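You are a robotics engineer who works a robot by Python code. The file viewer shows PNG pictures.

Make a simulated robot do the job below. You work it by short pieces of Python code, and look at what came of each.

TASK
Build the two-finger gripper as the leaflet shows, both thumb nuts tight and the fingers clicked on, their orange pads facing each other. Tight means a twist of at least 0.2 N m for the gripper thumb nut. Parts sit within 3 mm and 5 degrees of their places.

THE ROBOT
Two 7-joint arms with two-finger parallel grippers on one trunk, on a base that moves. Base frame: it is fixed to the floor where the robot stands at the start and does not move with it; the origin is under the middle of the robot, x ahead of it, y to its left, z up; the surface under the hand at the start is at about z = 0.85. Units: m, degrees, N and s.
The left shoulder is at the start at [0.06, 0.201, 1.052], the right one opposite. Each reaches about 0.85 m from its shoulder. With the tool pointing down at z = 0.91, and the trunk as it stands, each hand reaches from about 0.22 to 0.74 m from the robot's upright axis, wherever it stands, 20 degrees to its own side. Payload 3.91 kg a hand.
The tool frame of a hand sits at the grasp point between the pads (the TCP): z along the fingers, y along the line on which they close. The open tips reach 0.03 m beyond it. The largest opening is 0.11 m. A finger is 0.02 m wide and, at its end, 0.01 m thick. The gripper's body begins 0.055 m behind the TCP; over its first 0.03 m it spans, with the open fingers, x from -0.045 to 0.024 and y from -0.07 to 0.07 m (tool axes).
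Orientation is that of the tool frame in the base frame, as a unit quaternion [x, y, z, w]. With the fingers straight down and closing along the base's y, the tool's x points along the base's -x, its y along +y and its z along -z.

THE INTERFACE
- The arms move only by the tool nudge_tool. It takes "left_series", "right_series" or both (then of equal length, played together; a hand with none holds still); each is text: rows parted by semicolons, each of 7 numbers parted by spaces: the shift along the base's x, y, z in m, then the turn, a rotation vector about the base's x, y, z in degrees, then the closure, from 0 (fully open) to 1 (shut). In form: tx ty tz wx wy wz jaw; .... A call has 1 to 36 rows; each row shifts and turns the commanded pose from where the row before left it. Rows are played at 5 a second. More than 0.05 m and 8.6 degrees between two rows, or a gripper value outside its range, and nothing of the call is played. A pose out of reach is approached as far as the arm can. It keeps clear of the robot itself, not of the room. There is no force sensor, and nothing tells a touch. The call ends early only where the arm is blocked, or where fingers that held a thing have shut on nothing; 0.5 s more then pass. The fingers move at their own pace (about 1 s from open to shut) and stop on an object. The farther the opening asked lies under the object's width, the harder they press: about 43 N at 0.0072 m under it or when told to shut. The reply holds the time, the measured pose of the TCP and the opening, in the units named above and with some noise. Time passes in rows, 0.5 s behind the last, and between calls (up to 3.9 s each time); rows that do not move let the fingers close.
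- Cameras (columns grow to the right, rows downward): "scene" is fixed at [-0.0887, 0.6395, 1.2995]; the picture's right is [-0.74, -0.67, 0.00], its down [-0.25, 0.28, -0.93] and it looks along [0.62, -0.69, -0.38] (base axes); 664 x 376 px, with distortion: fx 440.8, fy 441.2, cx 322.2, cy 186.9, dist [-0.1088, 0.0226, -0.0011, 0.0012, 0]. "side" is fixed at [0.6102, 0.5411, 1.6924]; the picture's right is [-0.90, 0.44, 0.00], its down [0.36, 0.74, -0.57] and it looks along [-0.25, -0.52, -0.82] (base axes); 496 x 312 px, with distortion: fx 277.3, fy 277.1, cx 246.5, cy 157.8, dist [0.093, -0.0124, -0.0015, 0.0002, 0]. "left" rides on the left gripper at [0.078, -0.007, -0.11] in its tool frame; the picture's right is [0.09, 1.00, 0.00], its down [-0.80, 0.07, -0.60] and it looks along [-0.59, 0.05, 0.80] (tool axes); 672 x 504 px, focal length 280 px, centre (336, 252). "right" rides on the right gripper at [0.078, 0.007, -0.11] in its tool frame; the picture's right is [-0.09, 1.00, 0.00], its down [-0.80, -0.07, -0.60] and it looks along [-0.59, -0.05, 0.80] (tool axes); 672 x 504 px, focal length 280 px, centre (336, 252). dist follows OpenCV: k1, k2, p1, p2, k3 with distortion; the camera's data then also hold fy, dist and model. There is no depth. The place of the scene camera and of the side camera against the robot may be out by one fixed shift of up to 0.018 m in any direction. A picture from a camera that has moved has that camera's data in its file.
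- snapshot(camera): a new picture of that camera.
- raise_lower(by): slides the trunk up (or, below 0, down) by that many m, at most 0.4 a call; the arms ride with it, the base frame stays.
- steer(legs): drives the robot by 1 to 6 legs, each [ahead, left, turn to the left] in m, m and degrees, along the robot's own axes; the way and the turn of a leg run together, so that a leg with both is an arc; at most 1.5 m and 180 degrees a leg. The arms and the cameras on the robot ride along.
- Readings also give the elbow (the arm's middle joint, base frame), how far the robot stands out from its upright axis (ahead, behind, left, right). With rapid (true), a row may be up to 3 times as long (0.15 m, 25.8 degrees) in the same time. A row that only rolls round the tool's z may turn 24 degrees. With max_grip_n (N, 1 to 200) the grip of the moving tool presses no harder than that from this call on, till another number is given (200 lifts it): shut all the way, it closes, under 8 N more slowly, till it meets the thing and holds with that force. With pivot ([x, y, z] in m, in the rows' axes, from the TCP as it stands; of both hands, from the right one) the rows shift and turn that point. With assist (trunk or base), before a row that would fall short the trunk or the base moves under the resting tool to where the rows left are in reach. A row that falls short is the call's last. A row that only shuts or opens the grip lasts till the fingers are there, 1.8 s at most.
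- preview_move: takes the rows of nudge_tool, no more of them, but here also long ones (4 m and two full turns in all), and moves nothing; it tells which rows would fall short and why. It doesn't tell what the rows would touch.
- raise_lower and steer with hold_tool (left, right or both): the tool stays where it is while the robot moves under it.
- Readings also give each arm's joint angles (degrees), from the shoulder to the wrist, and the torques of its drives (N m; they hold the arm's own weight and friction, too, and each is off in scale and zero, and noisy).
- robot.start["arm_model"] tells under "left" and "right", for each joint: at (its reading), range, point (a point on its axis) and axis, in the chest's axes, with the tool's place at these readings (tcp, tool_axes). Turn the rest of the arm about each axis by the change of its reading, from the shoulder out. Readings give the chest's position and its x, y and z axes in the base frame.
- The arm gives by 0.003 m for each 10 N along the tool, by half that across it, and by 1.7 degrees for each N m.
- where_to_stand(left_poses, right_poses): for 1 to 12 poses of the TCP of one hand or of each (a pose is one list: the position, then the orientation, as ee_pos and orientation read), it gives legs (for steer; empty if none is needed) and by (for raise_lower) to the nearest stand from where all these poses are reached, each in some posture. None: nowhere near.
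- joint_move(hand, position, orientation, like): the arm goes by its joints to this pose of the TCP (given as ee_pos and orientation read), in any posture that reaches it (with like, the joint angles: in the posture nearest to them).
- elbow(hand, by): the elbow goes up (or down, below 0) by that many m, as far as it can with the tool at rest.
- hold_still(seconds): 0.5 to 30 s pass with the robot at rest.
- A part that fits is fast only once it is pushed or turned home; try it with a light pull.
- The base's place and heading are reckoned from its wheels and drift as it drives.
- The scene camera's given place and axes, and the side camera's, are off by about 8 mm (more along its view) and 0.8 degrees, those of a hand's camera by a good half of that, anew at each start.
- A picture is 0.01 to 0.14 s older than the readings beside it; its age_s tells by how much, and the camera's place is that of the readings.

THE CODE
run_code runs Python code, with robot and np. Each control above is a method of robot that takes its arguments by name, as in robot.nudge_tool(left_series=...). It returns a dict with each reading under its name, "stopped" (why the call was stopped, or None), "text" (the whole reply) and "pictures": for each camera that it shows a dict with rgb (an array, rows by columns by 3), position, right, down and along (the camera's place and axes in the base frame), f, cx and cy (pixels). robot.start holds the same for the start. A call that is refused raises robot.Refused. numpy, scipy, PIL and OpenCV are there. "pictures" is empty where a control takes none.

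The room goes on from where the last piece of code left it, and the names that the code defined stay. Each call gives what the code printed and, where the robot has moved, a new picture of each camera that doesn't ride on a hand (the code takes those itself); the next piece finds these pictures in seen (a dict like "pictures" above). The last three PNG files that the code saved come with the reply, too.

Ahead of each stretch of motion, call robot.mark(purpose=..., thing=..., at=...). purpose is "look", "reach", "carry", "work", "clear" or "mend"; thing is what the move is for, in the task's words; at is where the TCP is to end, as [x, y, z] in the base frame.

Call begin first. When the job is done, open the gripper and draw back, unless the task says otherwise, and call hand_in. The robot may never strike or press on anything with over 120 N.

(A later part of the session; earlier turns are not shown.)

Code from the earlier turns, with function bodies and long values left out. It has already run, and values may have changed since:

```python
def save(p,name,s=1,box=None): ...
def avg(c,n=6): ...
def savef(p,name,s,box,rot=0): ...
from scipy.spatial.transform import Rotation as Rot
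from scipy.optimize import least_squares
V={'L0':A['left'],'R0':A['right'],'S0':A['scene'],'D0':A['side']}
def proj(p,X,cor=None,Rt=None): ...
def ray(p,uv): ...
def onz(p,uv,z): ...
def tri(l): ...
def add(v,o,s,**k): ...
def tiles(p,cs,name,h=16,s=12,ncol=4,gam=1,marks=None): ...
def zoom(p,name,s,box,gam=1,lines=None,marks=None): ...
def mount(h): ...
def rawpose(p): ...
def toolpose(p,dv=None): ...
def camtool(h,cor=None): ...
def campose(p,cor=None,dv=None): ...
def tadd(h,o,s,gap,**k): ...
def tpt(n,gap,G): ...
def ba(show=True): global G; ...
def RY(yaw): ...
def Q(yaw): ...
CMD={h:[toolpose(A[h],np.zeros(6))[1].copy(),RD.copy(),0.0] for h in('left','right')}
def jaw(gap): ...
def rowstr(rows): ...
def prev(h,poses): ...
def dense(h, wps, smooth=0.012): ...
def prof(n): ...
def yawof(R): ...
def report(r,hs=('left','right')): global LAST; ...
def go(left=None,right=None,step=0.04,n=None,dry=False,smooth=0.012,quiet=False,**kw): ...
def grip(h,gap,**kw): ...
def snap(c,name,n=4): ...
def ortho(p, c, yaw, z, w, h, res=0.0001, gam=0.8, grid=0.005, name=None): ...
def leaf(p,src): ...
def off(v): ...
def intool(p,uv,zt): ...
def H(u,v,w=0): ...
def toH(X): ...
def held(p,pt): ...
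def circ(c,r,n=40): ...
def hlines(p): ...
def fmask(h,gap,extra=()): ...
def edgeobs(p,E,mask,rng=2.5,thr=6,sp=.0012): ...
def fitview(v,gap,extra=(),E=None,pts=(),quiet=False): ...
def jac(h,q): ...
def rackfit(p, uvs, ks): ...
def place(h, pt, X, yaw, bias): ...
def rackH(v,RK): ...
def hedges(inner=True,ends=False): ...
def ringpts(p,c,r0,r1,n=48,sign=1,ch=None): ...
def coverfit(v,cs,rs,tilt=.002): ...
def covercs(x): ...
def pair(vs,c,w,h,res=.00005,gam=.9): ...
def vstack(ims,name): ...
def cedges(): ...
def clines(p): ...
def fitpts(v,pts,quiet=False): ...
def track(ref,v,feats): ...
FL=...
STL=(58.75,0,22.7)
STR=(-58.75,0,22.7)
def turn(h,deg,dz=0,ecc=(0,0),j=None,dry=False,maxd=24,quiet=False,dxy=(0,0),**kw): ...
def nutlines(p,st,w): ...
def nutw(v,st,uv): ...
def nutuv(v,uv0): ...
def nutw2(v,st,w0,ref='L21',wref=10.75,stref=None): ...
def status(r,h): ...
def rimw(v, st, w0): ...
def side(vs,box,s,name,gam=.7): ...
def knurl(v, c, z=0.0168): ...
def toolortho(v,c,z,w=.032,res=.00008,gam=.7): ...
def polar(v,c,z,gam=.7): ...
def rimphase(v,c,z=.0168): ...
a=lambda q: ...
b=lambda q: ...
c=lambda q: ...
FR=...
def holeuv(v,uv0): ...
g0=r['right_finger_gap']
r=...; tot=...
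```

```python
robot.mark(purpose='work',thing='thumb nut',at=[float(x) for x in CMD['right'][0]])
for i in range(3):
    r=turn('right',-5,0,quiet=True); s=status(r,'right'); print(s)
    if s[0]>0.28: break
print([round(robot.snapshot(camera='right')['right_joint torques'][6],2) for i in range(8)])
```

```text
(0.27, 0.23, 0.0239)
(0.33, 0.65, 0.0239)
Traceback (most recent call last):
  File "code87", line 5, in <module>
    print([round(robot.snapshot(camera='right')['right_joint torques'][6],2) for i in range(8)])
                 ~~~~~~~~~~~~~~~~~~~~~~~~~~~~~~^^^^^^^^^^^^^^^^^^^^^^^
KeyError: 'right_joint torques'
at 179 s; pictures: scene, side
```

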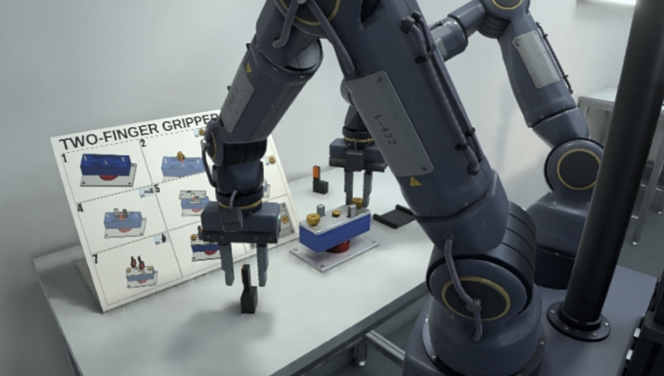

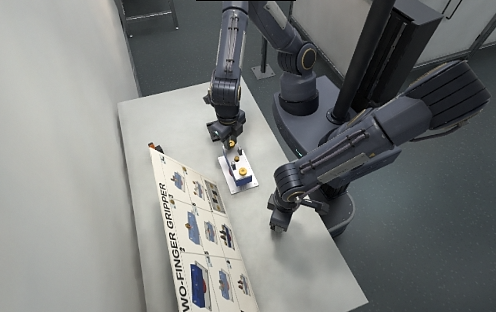

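```python
snap('right','R40');snap('scene','S40');snap('side','D40')
print([k for k in V])
zoom(V['R26'],'a.png',8,(400,120,560,270),.7)
zoom(V['R40'],'b.png',1.5,(0,0,672,504),.8)
X=np.array([.645,-.157,.87])
for k,p in V.items():
    try:
        uv=proj(p,X);R,t=campose(p,None)
        if 0<uv[0]<p['rgb'].shape[1] and 0<uv[1]<p['rgb'].shape[0] and (X-t)@R[:,2]>0: print(k,uv.round(),np.linalg.norm(X-t).round(3),t.round(3))
    except Exception as e: print(k,e)
```

```text
R40 tool from cam [ 0.4155 -0.0233  0.9617] -cmd mm [-0.3 -3.1  0.9] [0.04 0.36 0.6 ]
['L0', 'R0', 'S0', 'D0', 'L1', 'R1', 'R2', 'R3', 'R4', 'R5', 'R6', 'R7', 'R8', 'R9', 'R10', 'L2', 'R11', 'L3', 'L4', 'R12', 'L5', 'L6', 'L7', 'L8', 'L9', 'L10', 'R13', 'L11', 'R14', 'R15', 'R16', 'R17', 'R18', 'R19', 'R20', 'R21', 'R22', 'R23', 'R24', 'R25', 'L12', 'R26', 'L13', 'L14', 'R27', 'L15', 'L16', 'L17', 'L18', 'L19', 'L20', 'L21', 'L22', 'L23', 'L24', 'L25', 'L26', 'L27', 'L28', 'L29', 'L30_0', 'L31_0', 'L31_1', 'L32', 'R28', 'L33', 'R29', 'R30', 'R31', 'R32', 'R33', 'R34', 'R35', 'R36_0', 'R37_0', 'R36_1', 'R37_1', 'R38', 'R39', 'R40', 'R41', 'R42', 'S40', 'D40']
L0 [207. 252.] 0.623 [0.287 0.077 1.322]
R0 [358. 257.] 0.518 [ 0.332 -0.169  1.283]
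S0 [321. 186.] 1.166 [-0.092  0.633  1.307]
D0 [158. 151.] 1.059 [0.619 0.529 1.677]
R11 [557. 330.] 0.366 [ 0.391 -0.348  1.052]
R12 [585. 375.] 0.345 [ 0.392 -0.35   1.004]
R13 [582. 375.] 0.345 [ 0.393 -0.35   1.005]
R14 [592. 282.] 0.402 [0.418 0.09  1.092]
R15 [606. 290.] 0.394 [0.419 0.09  1.077]
R16 [609. 294.] 0.391 [0.417 0.09  1.07 ]
R17 [616. 300.] 0.387 [0.417 0.09  1.062]
R18 [581. 268.] 0.414 [0.417 0.091 1.111]
R21 [564. 297.] 0.405 [0.439 0.112 1.092]
R22 [569. 303.] 0.401 [0.439 0.113 1.083]
R23 [574. 308.] 0.396 [0.439 0.112 1.075]
R24 [586. 322.] 0.387 [0.44  0.112 1.058]
R25 [555. 289.] 0.415 [0.44  0.114 1.108]
R26 [475. 211.] 0.207 [ 0.636 -0.282  1.034]
R27 [509. 250.] 0.177 [ 0.636 -0.285  0.992]
R28 [507. 247.] 0.176 [ 0.636 -0.282  0.993]
L33 [256. 454.] 0.614 [0.331 0.339 1.049]
R39 [ 26. 244.] 0.358 [ 0.36  -0.074  1.069]
S40 [321. 186.] 1.166 [-0.092  0.633  1.307]
D40 [158. 151.] 1.059 [0.619 0.529 1.677]
at 179 s; pictures: a.png, b.png
```

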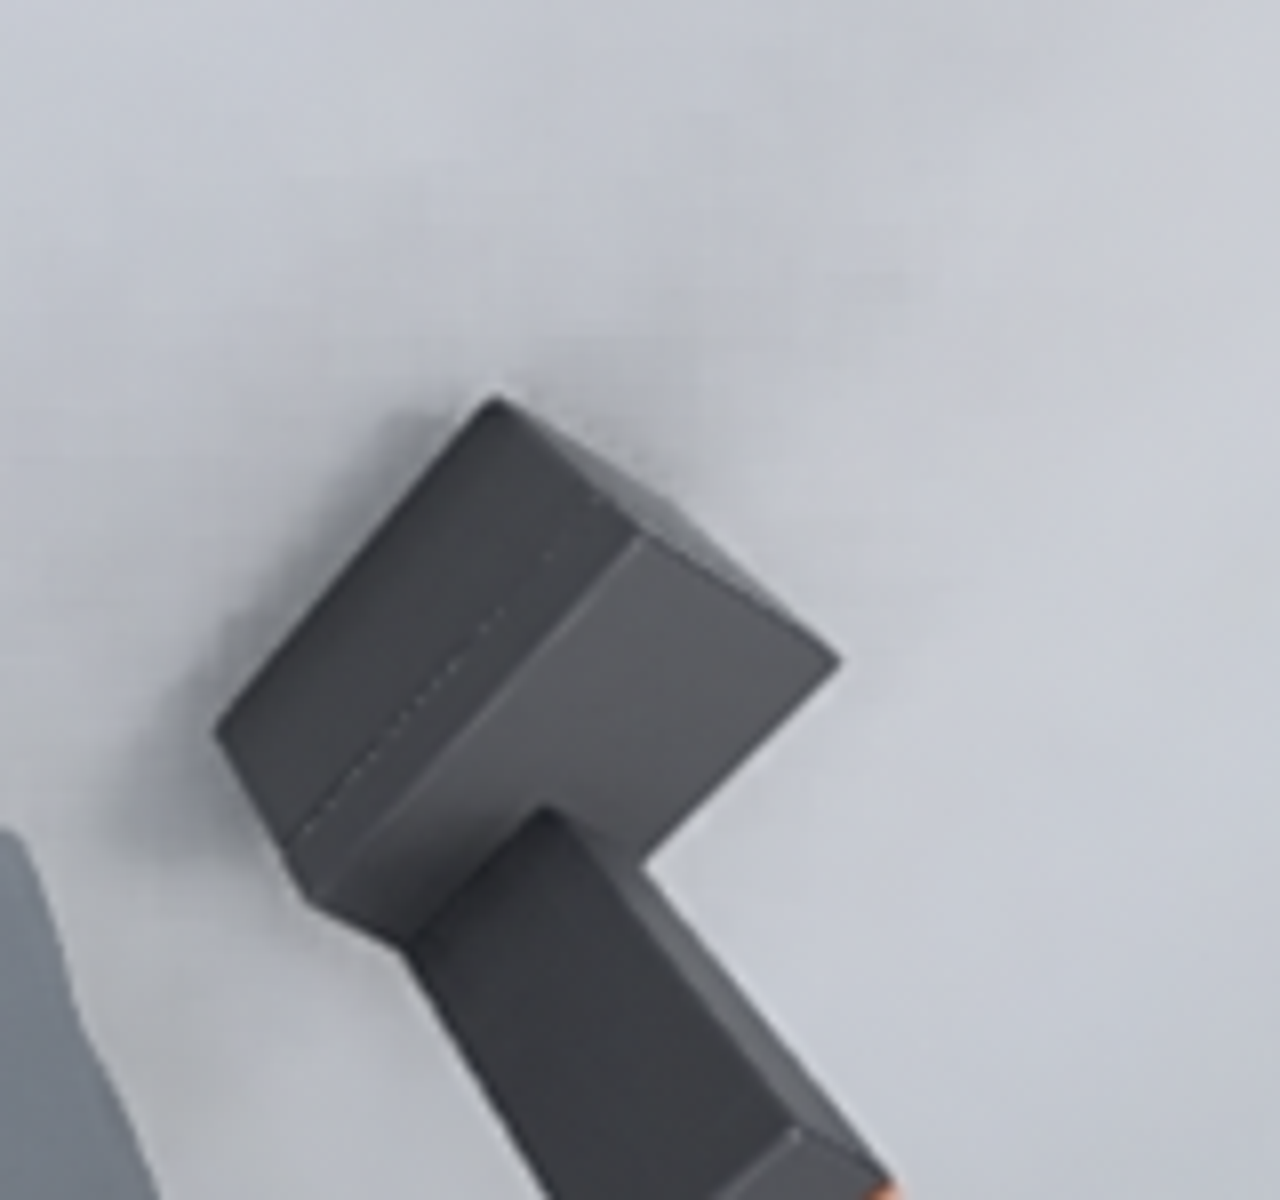

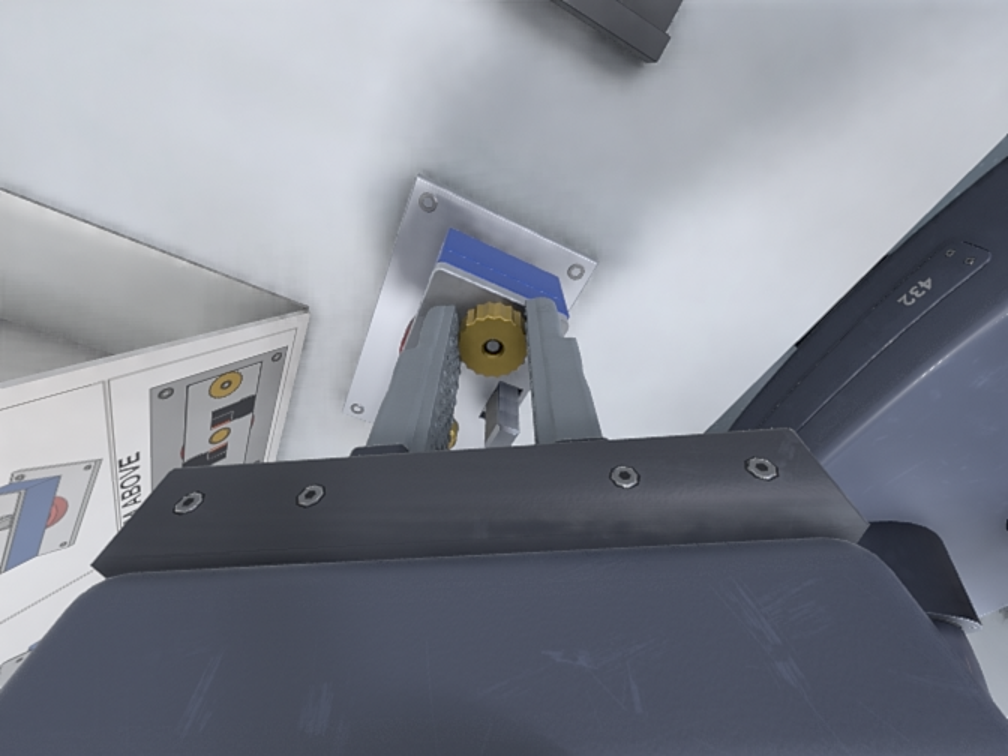

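```python
print(r['text'])
print(CMD['right'][0], STR, STL)
for v in ['R38','R39','R41','R42','R40']:
    R,t=toolpose(V[v],np.zeros(6));print(v,t,V[v]['cmd'][0],yawof(V[v]['cmd'][1]))
T=lambda x,y:(400+x/8,120+y/8)
p=V['R26']
b0=onz(p,T(497,395),.85);b1=onz(p,T(215,735),.85)
t0=onz(p,T(640,537),.8795);t1=onz(p,T(843,661),.8795);t2=onz(p,T(308,905),.8795)
print(b0,b1,t0,t1,t2)
for a,b in((b0,b1),(t0,t2),(t0,t1)): d=b-a;print(np.linalg.norm(d),np.degrees(np.arctan2(d[1],d[0])))
```

```text
time_s: 179.4
left_ee_pos: [0.3918, 0.285, 0.9339]
left_orientation: [0.414, 0.91, -0.003, 0.0]
left_finger_gap: 0.041
left_joint angles: [18.6, 18.2, 12.0, 114.5, -31.5, 49.6, -34.9]
left_joint torques: [-2.92, -9.78, 2.49, -4.64, 0.08, -0.06, 0.02]
left_elbow: [0.1573, 0.345, 1.3426]
right_ee_pos: [0.4149, -0.0215, 0.9615]
right_orientation: [0.842, -0.54, -0.003, 0.001]
right_finger_gap: 0.0239
right_joint angles: [-13.6, 37.7, 22.7, 101.1, -35.1, 61.0, -59.1]
right_joint torques: [-4.59, -11.81, 1.88, -5.18, 0.37, -0.92, 0.33]
right_elbow: [0.2625, -0.2448, 1.3218]
right joints allow a turn about the tool's z of: [310.0, -130.0]
trunk travel left (down, up): [-0.496, 0.094]
robot x, y, heading: [0.0015, 0.0013, 0.1]
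stands out: [0.477, 0.287, 0.412, 0.317]
chest position: [0.0016, 0.0004, 1.0511]
chest axes: [[1.0, -0.0001, -0.0015], [0.0001, 1.0, -0.0002], [0.0015, 0.0002, 1.0]]
[ 0.4158 -0.0202  0.9608] (-58.75, 0, 22.7) (58.75, 0, 22.7)
R38 [ 0.4152 -0.021   0.9628] [ 0.4158 -0.0202  0.9616] -140.0
R39 [ 0.4147 -0.0212  0.9616] [ 0.4158 -0.0202  0.9612] 52.00000000000001
R41 [ 0.4169 -0.0224  0.963 ] [ 0.4158 -0.0202  0.9608] 148.0
R42 [ 0.4157 -0.022   0.9616] [ 0.4158 -0.0202  0.9608] 124.00000000000003
R40 [ 0.4155 -0.0233  0.9617] [ 0.4158 -0.0202  0.9608] 114.00000000000001
[ 0.6332 -0.1753  0.85  ] [ 0.669  -0.1688  0.85  ] [ 0.6335 -0.1754  0.8795] [ 0.6296 -0.1549  0.8795] [ 0.6691 -0.169   0.8795]
0.03638126608853396 10.351095035925534
0.03619054951076486 10.321236234516531
0.020913018733870987 100.8435886630752
at 179 s; pictures: none, as the robot has not moved
```

```python
snap('left','L34',8)
zoom(V['L34'],'a.png',7,(280,150,430,300),.7)
```

```text
L34 tool from cam [0.3929 0.2855 0.9333] -cmd mm [ 0.6  0.  -0.5] [-0.21  0.04 -0.1 ]
at 179 s; pictures: a.png
```

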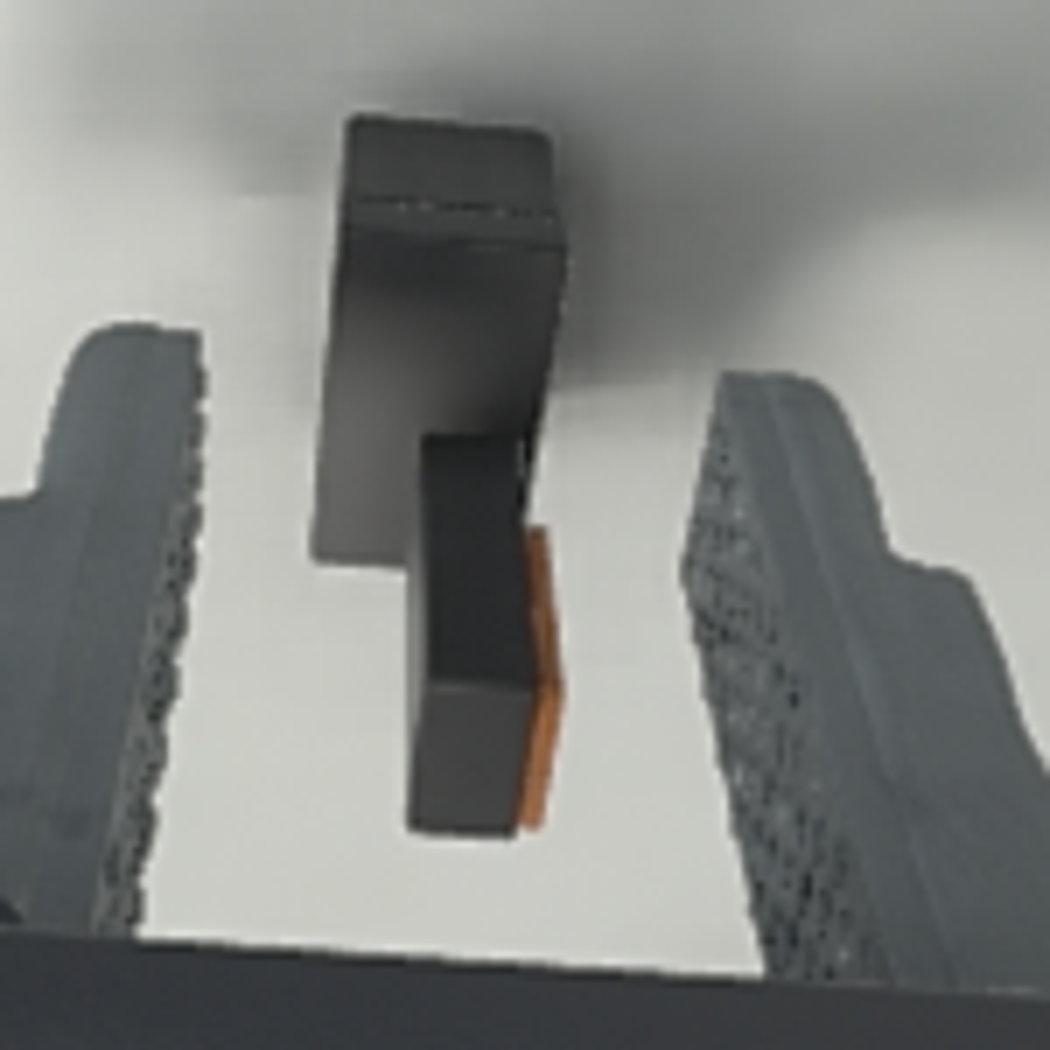

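```python
p=V['L34'];T=lambda x,y:(280+x/7,150+y/7)
for nm,uv,z in [('bl',(348,115),.85),('br',(551,131),.85),('tl',(341,229),.8795),('tr',(569,247),.8795),('fl',(311,561),.8795),('b1',(428,680),.92),('b2',(535,687),.92),('b3',(408,831),.92),('b4',(519,839),.92)]:
    X=onz(p,T(*uv),z);R,t=toolpose(p);print(nm,X,((X-t)@R*1000).round(1))
# finger model: origin at socket centre on block bottom; a toward blade, b toward pad, c up  (mm)
FL_,FW,FH=36.0,21.0,29.5
def fing_edges():
    a0,a1=-7.9,FL_-7.9;E=[]
    for c in (0,FH): E.append([(a0,-FW/2,c),(a1,-FW/2,c),(a1,FW/2,c),(a0,FW/2,c),(a0,-FW/2,c)])
    for a in(a0,a1):
        for b in(-FW/2,FW/2): E.append([(a,b,0),(a,b,FH)])
    return [np.array(e)/1000 for e in E]
def fitfinger(v,pts,x0,z=.85,freez=False):
    p=V[v];A=np.array([a for a,b in pts])/1000;U=np.array([b for a,b in pts])
    W=lambda x,A:np.array([x[0],x[1],x[3] if freez else z])+A@Rot.from_euler('z',x[2],degrees=True).as_matrix().T
    s=least_squares(lambda x:(proj(p,W(x,A))-U).ravel(),list(x0)+([z] if freez else []),x_scale=[.001,.001,1]+([.001] if freez else []))
    R,t=toolpose(p);X=W(s.x,np.zeros(3))
    print(v,'fit',s.x,'res',s.fun.round(1),'in tool mm',((X-t)@R*1000).round(2),'rel yaw',round(s.x[2]-yawof(R),2))
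    return s.x,[proj(p,W(s.x,e)) for e in fing_edges()]
pts=[((-7.9,-10.5,0),T(348,115)),((-7.9,10.5,0),T(551,131)),((-7.9,-10.5,FH),T(341,229)),((-7.9,10.5,FH),T(569,247)),((28.1,-10.5,FH),T(311,561))]
x,ls=fitfinger('L34',pts,(.39,.285,-48));fitfinger('L34',pts,(.39,.285,-48),freez=True)
zoom(p,'a.png',7,(280,150,430,300),.7,ls)
```

```text
bl [0.3786 0.2853 0.85  ] [  9.4 -10.6  83.3]
br [0.3944 0.2993 0.85  ] [ 9.6 10.4 83.2]
tl [0.3787 0.2854 0.8795] [  9.4 -10.6  53.8]
tr [0.3944 0.2993 0.8795] [ 9.5 10.3 53.7]
fl [0.4019 0.258  0.8795] [-26.5 -11.2  53.9]
b1 [0.3997 0.2762 0.92  ] [-11.4  -1.   13.3]
b2 [0.4062 0.282  0.92  ] [-11.3   7.7  13.3]
b3 [0.4101 0.264  0.92  ] [-27.5  -1.2  13.3]
b4 [0.4174 0.2703 0.92  ] [-27.5   8.4  13.3]
L34 fit [  0.3917   0.2863 -49.3049] res [ 0.1 -0.2 -0.1  0.2 -0.1 -0.2 -0.1  0.2  0.3  0. ] in tool mm [ 1.61 -0.17 83.26] rel yaw -0.5
L34 fit [  0.3916   0.2864 -49.3045   0.8502] res [ 0.1 -0.2 -0.1  0.2 -0.2 -0.2 -0.   0.2  0.2  0.1] in tool mm [ 1.7  -0.18 83.06] rel yaw -0.5
at 179 s; pictures: a.png
```

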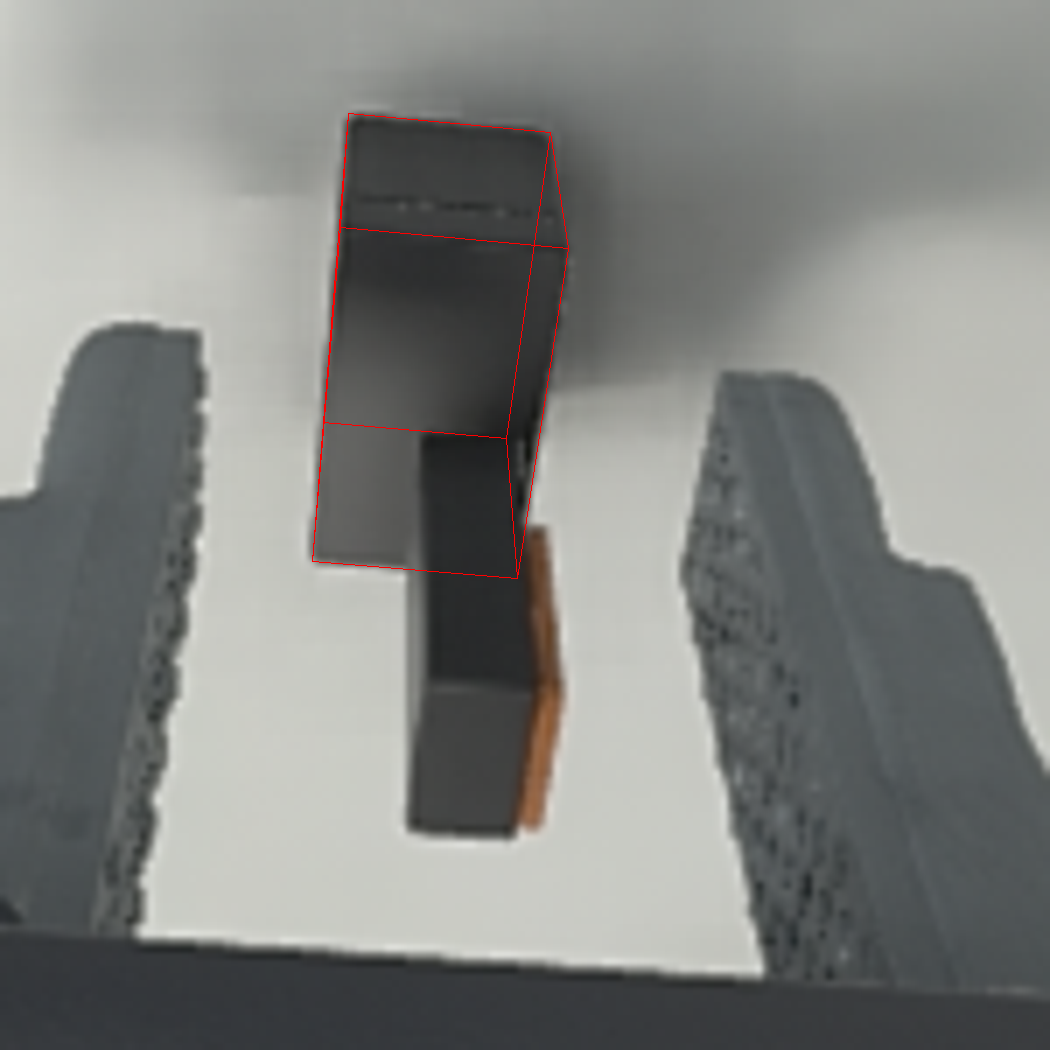

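```python
p=CMD['right'][0].copy()
robot.mark(purpose='clear',thing='thumb nut',at=[float(x) for x in p])
grip('right',.032)
FRH=np.array([.6410,-.1632,.936])
pl=np.array([.3921,.2856,.889])
W=[(p+[0,0,.05],None,None),(FRH+[0,0,.04],RY(10.4),jaw(.042)),(FRH,None,None)]
go(right=W,left=[(pl,RY(-49.2),None)],step=.045,dry=True)
```

```text
t 180.2 stopped None chest [0.0021, 0.0009, 1.051]
  right [0.4174, -0.0215, 0.9605] err mm [ 1.6 -1.3 -0.3] rot err [ 0.09  0.35 -0.33] gap 0.0319 
    q [-13.7, 37.8, 22.5, 101.0, -35.0, 60.8, -58.5] tau [-4.21, -13.08, 1.74, -4.49, -0.01, -0.14, 0.0]
19 rows every row is in reach
at 180 s; pictures: scene, side
```

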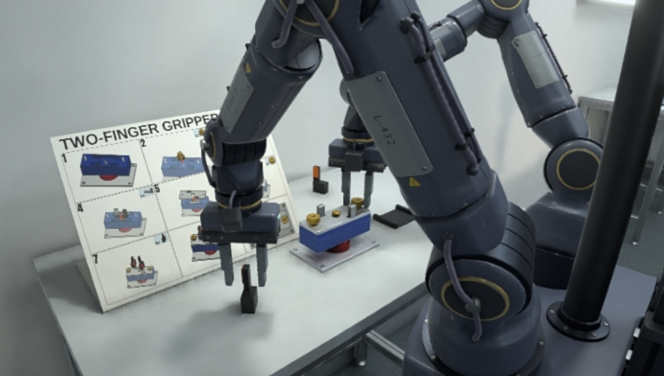

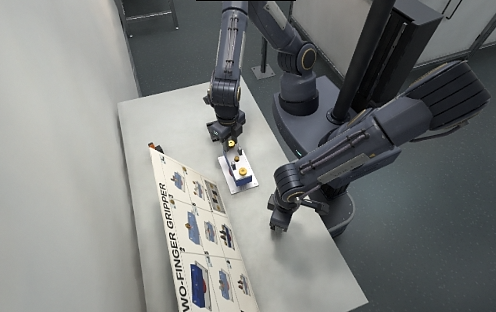

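```python
robot.mark(purpose='reach',thing='fingers',at=[float(x) for x in FRH])
r=go(right=W,left=[(pl,RY(-49.2),None)],step=.045)
snap('left','L35',6);snap('right','R43',8)
zoom(V['L35'],'a.png',5,(260,150,460,350),.7)
zoom(V['R43'],'b.png',7,(245,150,395,300),.7)
```

```text
t 184.4 stopped None chest [0.0039, -0.0004, 1.0518]
  left [0.3934, 0.2852, 0.8907] err mm [ 1.3 -0.4  1.7] rot err [-0.31  0.14 -0.19] gap 0.041 
    q [18.6, 24.0, 9.4, 116.2, -36.0, 42.4, -31.9] tau [-3.31, -10.13, 2.37, -4.27, 0.08, -0.01, -0.01]
  right [0.6401, -0.1642, 0.9365] err mm [-0.9 -1.   0.5] rot err [ 0.11  0.01 -0.19] gap 0.0419 
    q [-6.9, 58.2, -1.2, 51.4, -19.7, 73.5, 2.1] tau [-6.21, -18.26, 0.56, -6.21, 0.03, 0.02, -0.01]
L35 tool from cam [0.392  0.2863 0.8887] -cmd mm [-0.1  0.7 -0.3] [-0.34  0.15 -0.01]
R43 tool from cam [ 0.6413 -0.1657  0.9365] -cmd mm [ 0.3 -2.5  0.5] [-0.   -0.14 -0.16]
at 184 s; pictures: scene, side, a.png, b.png
```

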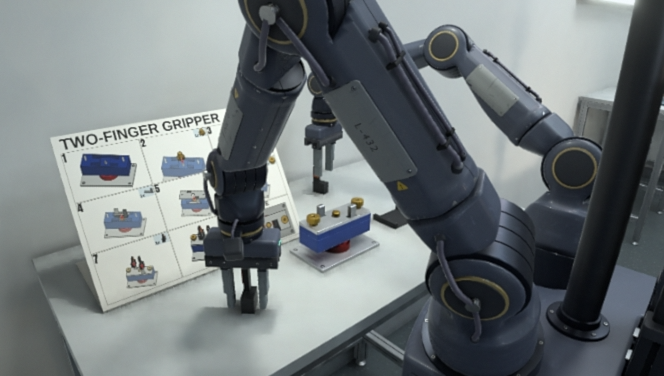

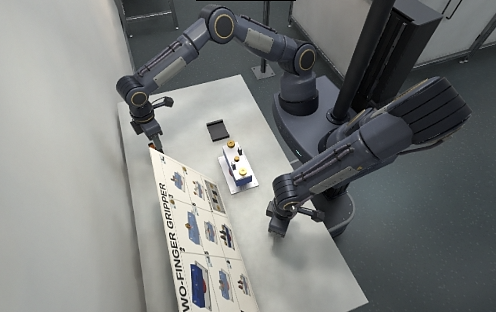

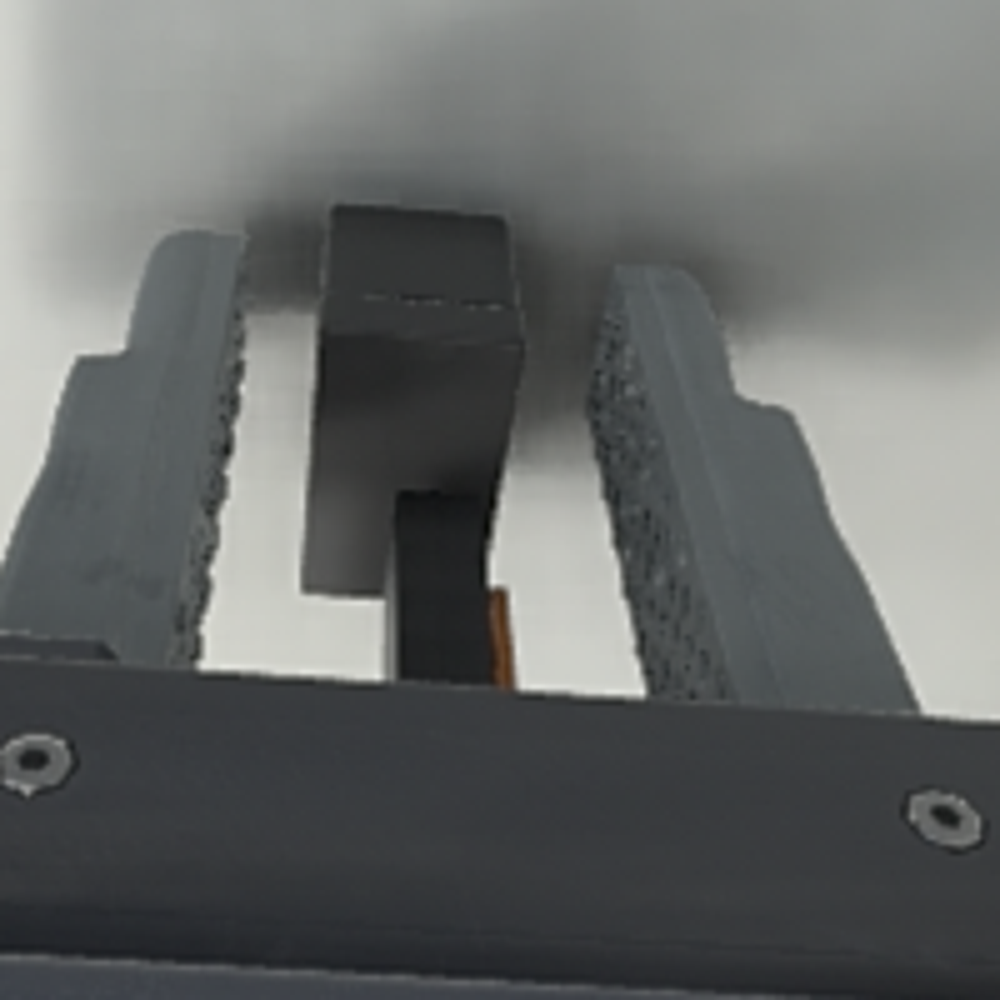

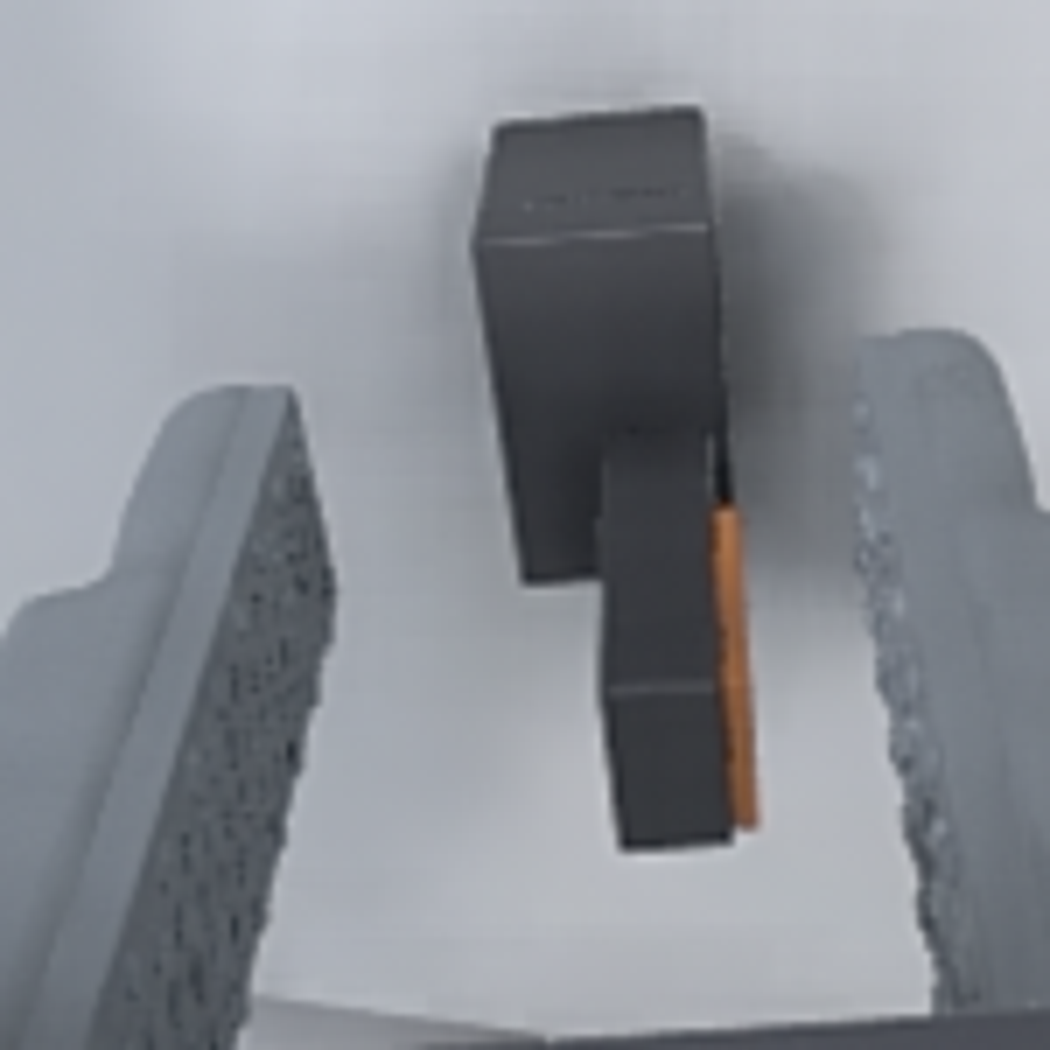

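```python
def fp(T,a,b,c,d,e): return [((-7.9,-10.5,0),T(*a)),((-7.9,10.5,0),T(*b)),((-7.9,-10.5,FH),T(*c)),((-7.9,10.5,FH),T(*d)),((28.1,-10.5,FH),T(*e))]
TL=lambda x,y:(260+x/5,150+y/5);TR=lambda x,y:(245+x/7,150+y/7)
x,ls=fitfinger('L35',fp(TL,(333,204),(507,217),(320,329),(526,345),(302,590)),(.39,.285,-48),freez=True)
x,ls=fitfinger('R43',fp(TR,(495,124),(702,105),(473,243),(712,226),(521,586)),(.64,-.165,10),freez=True)
x,ls=fitfinger('R43',fp(TR,(495,124),(702,105),(473,243),(712,226),(521,586)),(.64,-.165,10))
zoom(V['R43'],'b.png',7,(245,150,395,300),.7,ls)
```

```text
L35 fit [  0.3899   0.2867 -49.5006   0.8484] res [-0.   0.1 -0.   0.6  0.4 -0.7 -0.3 -0.4  0.   0.6] in tool mm [ 1.83 -1.09 40.24] rel yaw -0.29
R43 fit [ 0.64   -0.165   9.662   0.8505] res [-0.2  0.2  0.2  0.5  0.  -0.2 -0.  -0.4  0.   0.1] in tool mm [ 1.43  0.92 86.01] rel yaw -0.58
R43 fit [ 0.6402 -0.165   9.661 ] res [-0.2  0.2  0.1  0.5  0.1 -0.2 -0.1 -0.4  0.  -0. ] in tool mm [ 1.24  0.89 86.48] rel yaw -0.58
at 184 s; pictures: b.png
```

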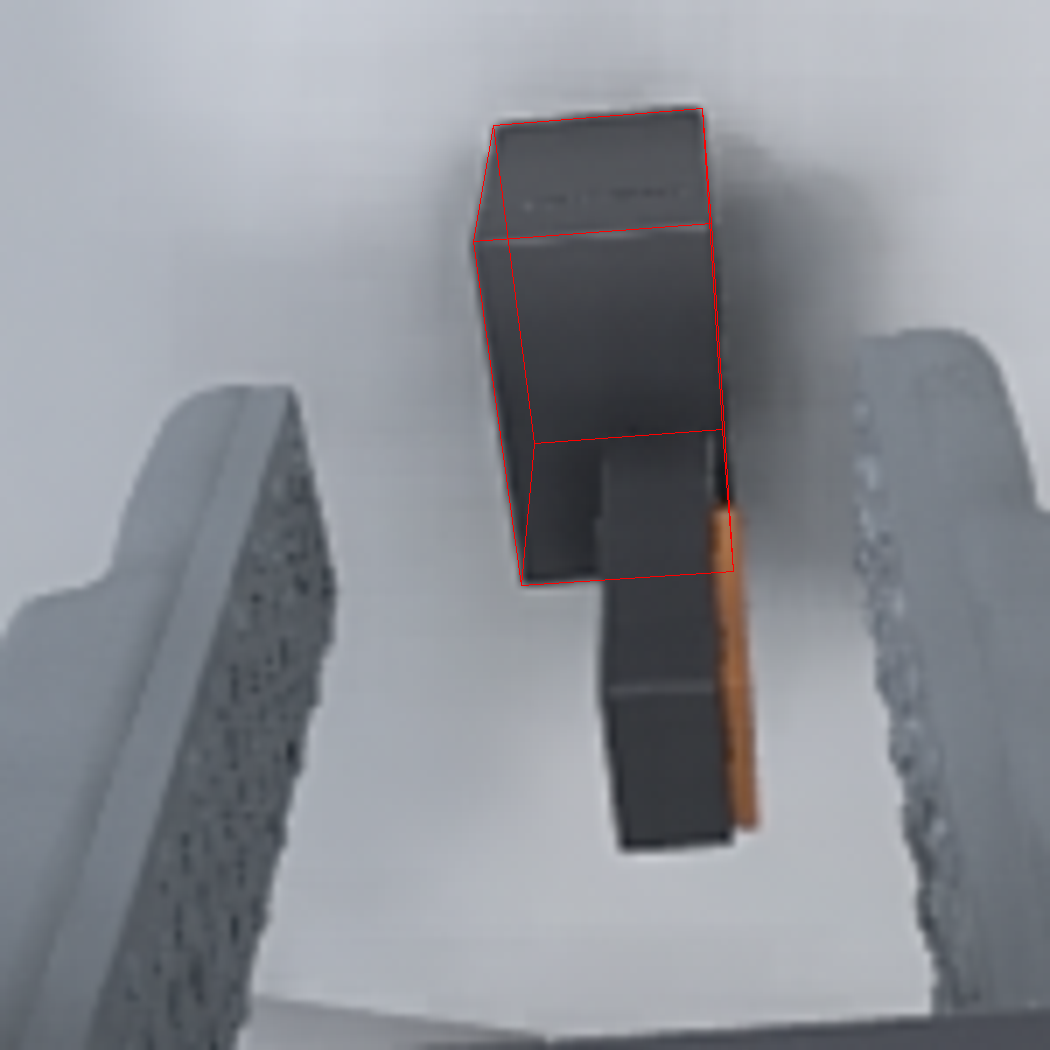

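```python
pr=FRH+RY(10.4)@np.array([0.0002,.0009,0]);pr[2]=.890
robot.mark(purpose='reach',thing='fingers',at=[float(x) for x in pr])
r=go(right=[(pr,RY(9.9),None)],left=[(pl+RY(-49.2)@np.array([.0003,-.0009,0]),None,jaw(.028))],n=5)
r=robot.nudge_tool(left_series='0 0 0 0 0 0 1',right_series='0 0 0 0 0 0 1');CMD['left'][2]=CMD['right'][2]=1.;report(r)
snap('left','L36',6);snap('right','R44',6)
zoom(V['L36'],'a.png',8,(290,170,410,290),.7)
zoom(V['R44'],'b.png',8,(270,170,390,290),.7)
```

```text
t 185.7 stopped None chest [0.0039, -0.0003, 1.0518]
  left [0.3913, 0.2849, 0.8895] err mm [ 0.1 -0.3  0.5] rot err [-0.21  0.1  -0.09] gap 0.029 
    q [18.5, 23.8, 9.3, 116.5, -36.2, 42.2, -31.7] tau [-3.18, -10.51, 2.56, -4.11, 0.09, -0.03, 0.01]
  right [0.6414, -0.1634, 0.8906] err mm [ 0.8 -1.   0.6] rot err [-0.01  0.11 -0.14] gap 0.0419 
    q [-5.7, 61.7, -1.8, 53.1, -19.8, 68.2, 3.0] tau [-6.1, -19.05, 0.73, -6.02, -0.02, -0.1, -0.05]
t 186.8 stopped None chest [0.0039, -0.0003, 1.0518]
  left [0.391, 0.2848, 0.8891] err mm [-0.2 -0.4  0.1] rot err [-0.31  0.14 -0.09] gap 0.0215 
    q [18.5, 23.9, 9.3, 116.5, -36.2, 42.2, -31.7] tau [-3.52, -10.13, 2.52, -4.22, 0.1, -0.05, 0.05]
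  right [0.6415, -0.1634, 0.891] err mm [ 0.9 -1.   1. ] rot err [-0.02  0.23 -0.14] gap 0.0212 
    q [-5.8, 61.8, -1.8, 52.9, -19.8, 68.5, 3.0] tau [-6.41, -19.29, 0.76, -5.65, 0.0, -0.1, -0.03]
L36 tool from cam [0.3912 0.2858 0.8882] -cmd mm [-0.   0.6 -0.8] [-0.06  0.18  0.01]
R44 tool from cam [ 0.6409 -0.1632  0.89  ] -cmd mm [ 0.3 -0.8 -0. ] [-0.04  0.25 -0.11]
at 187 s; pictures: scene, side, a.png, b.png
```

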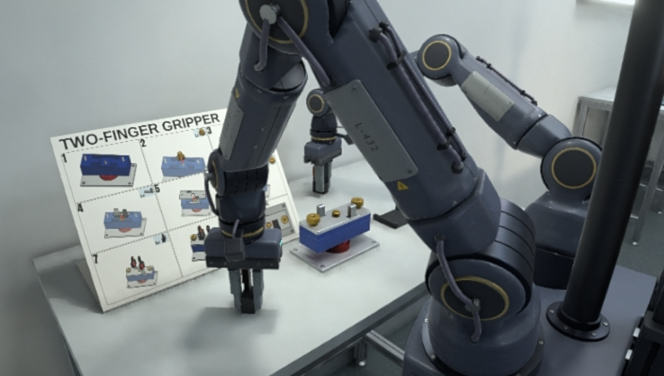

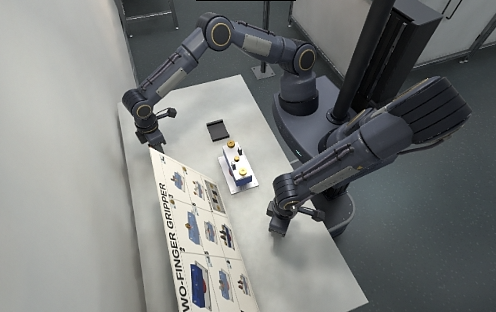

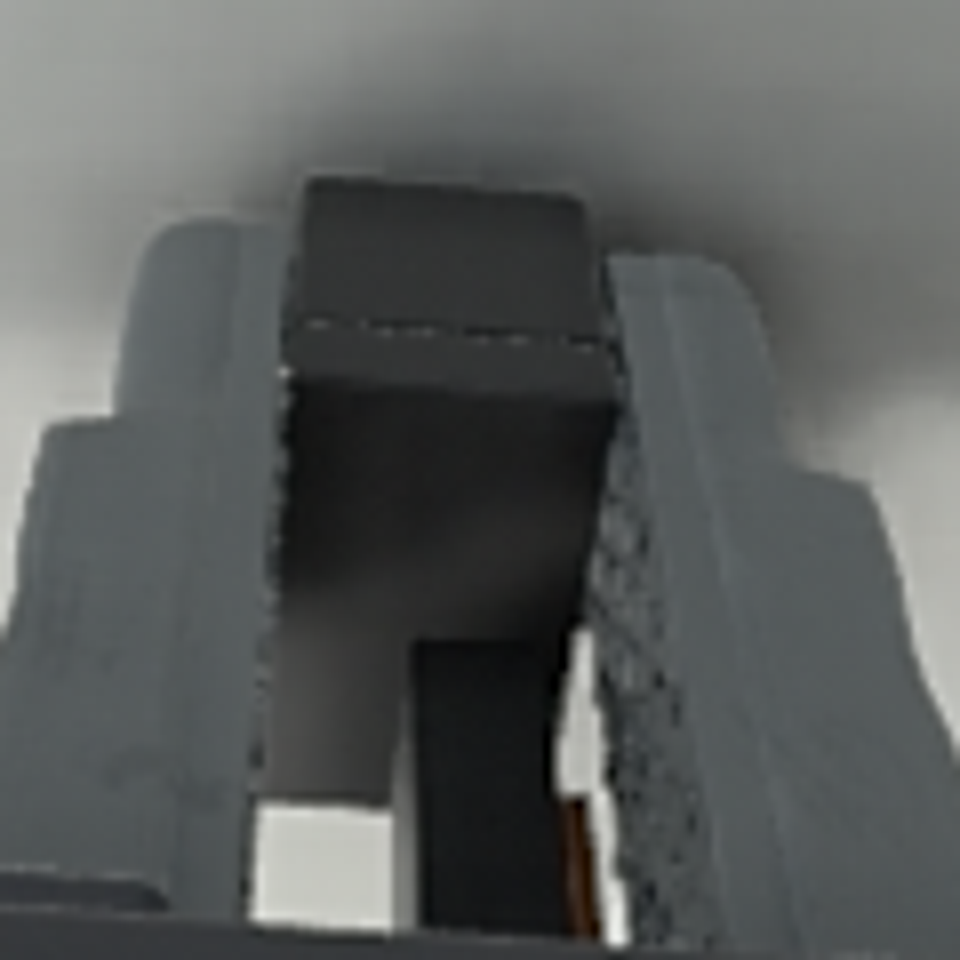

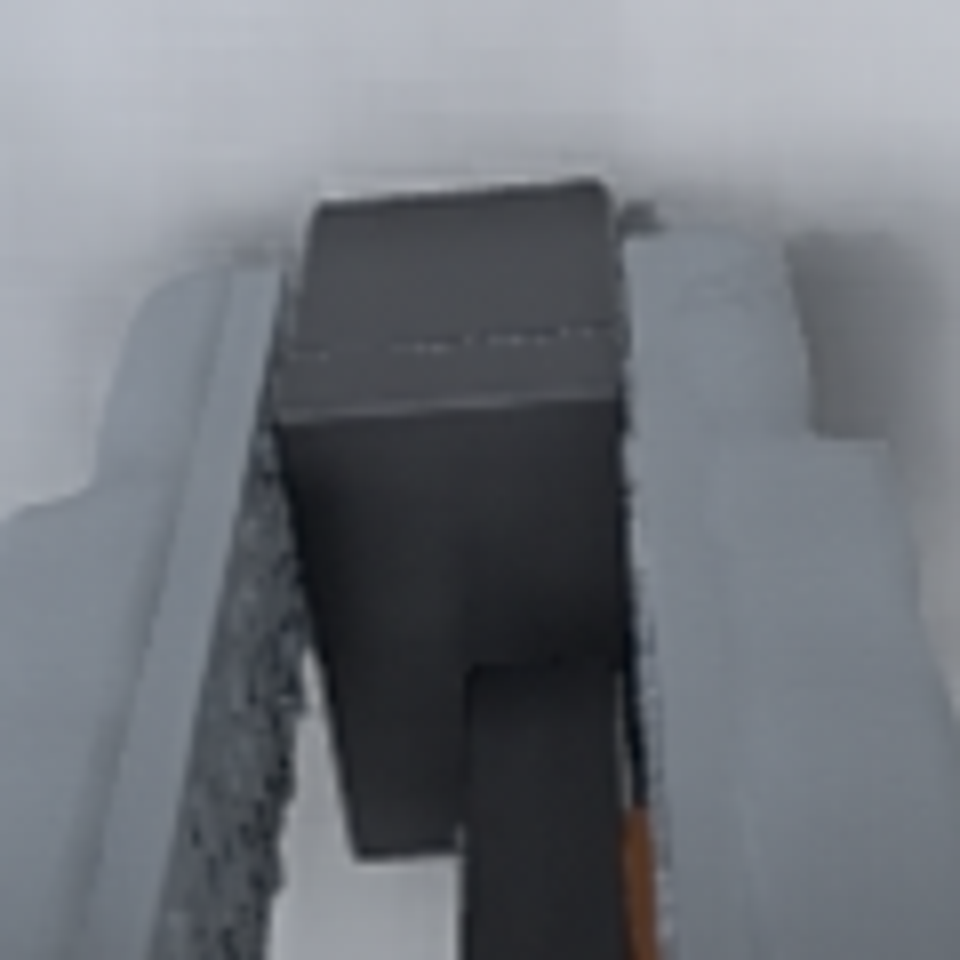

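```python
TL=lambda x,y:(290+x/8,170+y/8);TR=lambda x,y:(270+x/8,170+y/8)
PL36=fp(TL,(307,174),(583,196),(288,377),(617,402),(256,797));PR44=fp(TR,(316,201),(604,178),(276,421),(620,394),(356,862))
x,ls=fitfinger('L36',PL36,(.39,.285,-48),freez=True)
zoom(V['L36'],'a.png',8,(290,170,410,290),.7,ls)
x,ls=fitfinger('R44',PR44,(.64,-.165,10),freez=True)
x,ls=fitfinger('R44',PR44,(.64,-.165,10))
zoom(V['R44'],'b.png',8,(270,170,390,290),.7,ls)
print(H(23.3,-19.8,30),H(-24.3,19.8,30))
print([(toH(X).round(1),w) for X,w in FL]);print([(toH(X).round(1),w) for X,w in FR])
zoom(V['L32'],'c.png',3,(200,60,540,330),.7)
print(V['L32']['cmd'][0])
```

```text
L36 fit [  0.3899   0.2869 -49.5295   0.849 ] res [-0.3  0.3  0.1  0.6  0.3 -0.7 -0.1 -0.4  0.   0.5] in tool mm [ 1.63 -0.15 39.23] rel yaw -0.34
R44 fit [ 0.6395 -0.1633  9.7419  0.8497] res [-0.4  1.   0.5  0.7 -0.2 -0.8  0.2 -0.9 -0.1  0.3] in tool mm [ 1.31  0.08 40.22] rel yaw -0.05
R44 fit [ 0.6393 -0.1633  9.7451] res [-0.4  0.9  0.5  0.7 -0.2 -0.8  0.2 -0.9 -0.1  0.4] in tool mm [ 1.46  0.11 39.96] rel yaw -0.05
[0.4425 0.0593 0.9495] [0.3984 0.0159 0.9495]
[(array([-0.3, -0. , 14.6]), 0.016), (array([ 23.3, -19.8,  30. ]), 0.014), (array([-24.3,  19.8,  30. ]), 0.014), (array([ 72., -42., -62.]), 0.016), (array([ 36., -14.,   6.]), 0.006), (array([-12.,  25.,   6.]), 0.005), (array([ 12., -14.,   6.]), 0.005)]
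[(array([-0.3, -0. , 14.6]), 0.016), (array([ 23.3, -19.8,  30. ]), 0.014), (array([-24.3,  19.8,  30. ]), 0.014), (array([-72., -42., -62.]), 0.016), (array([-36.,  14.,   6.]), 0.006), (array([-12.,  25.,   6.]), 0.005), (array([ 12., -14.,   6.]), 0.005)]
[0.4266 0.097  1.0036]
at 187 s; pictures: a.png, b.png, c.png
```

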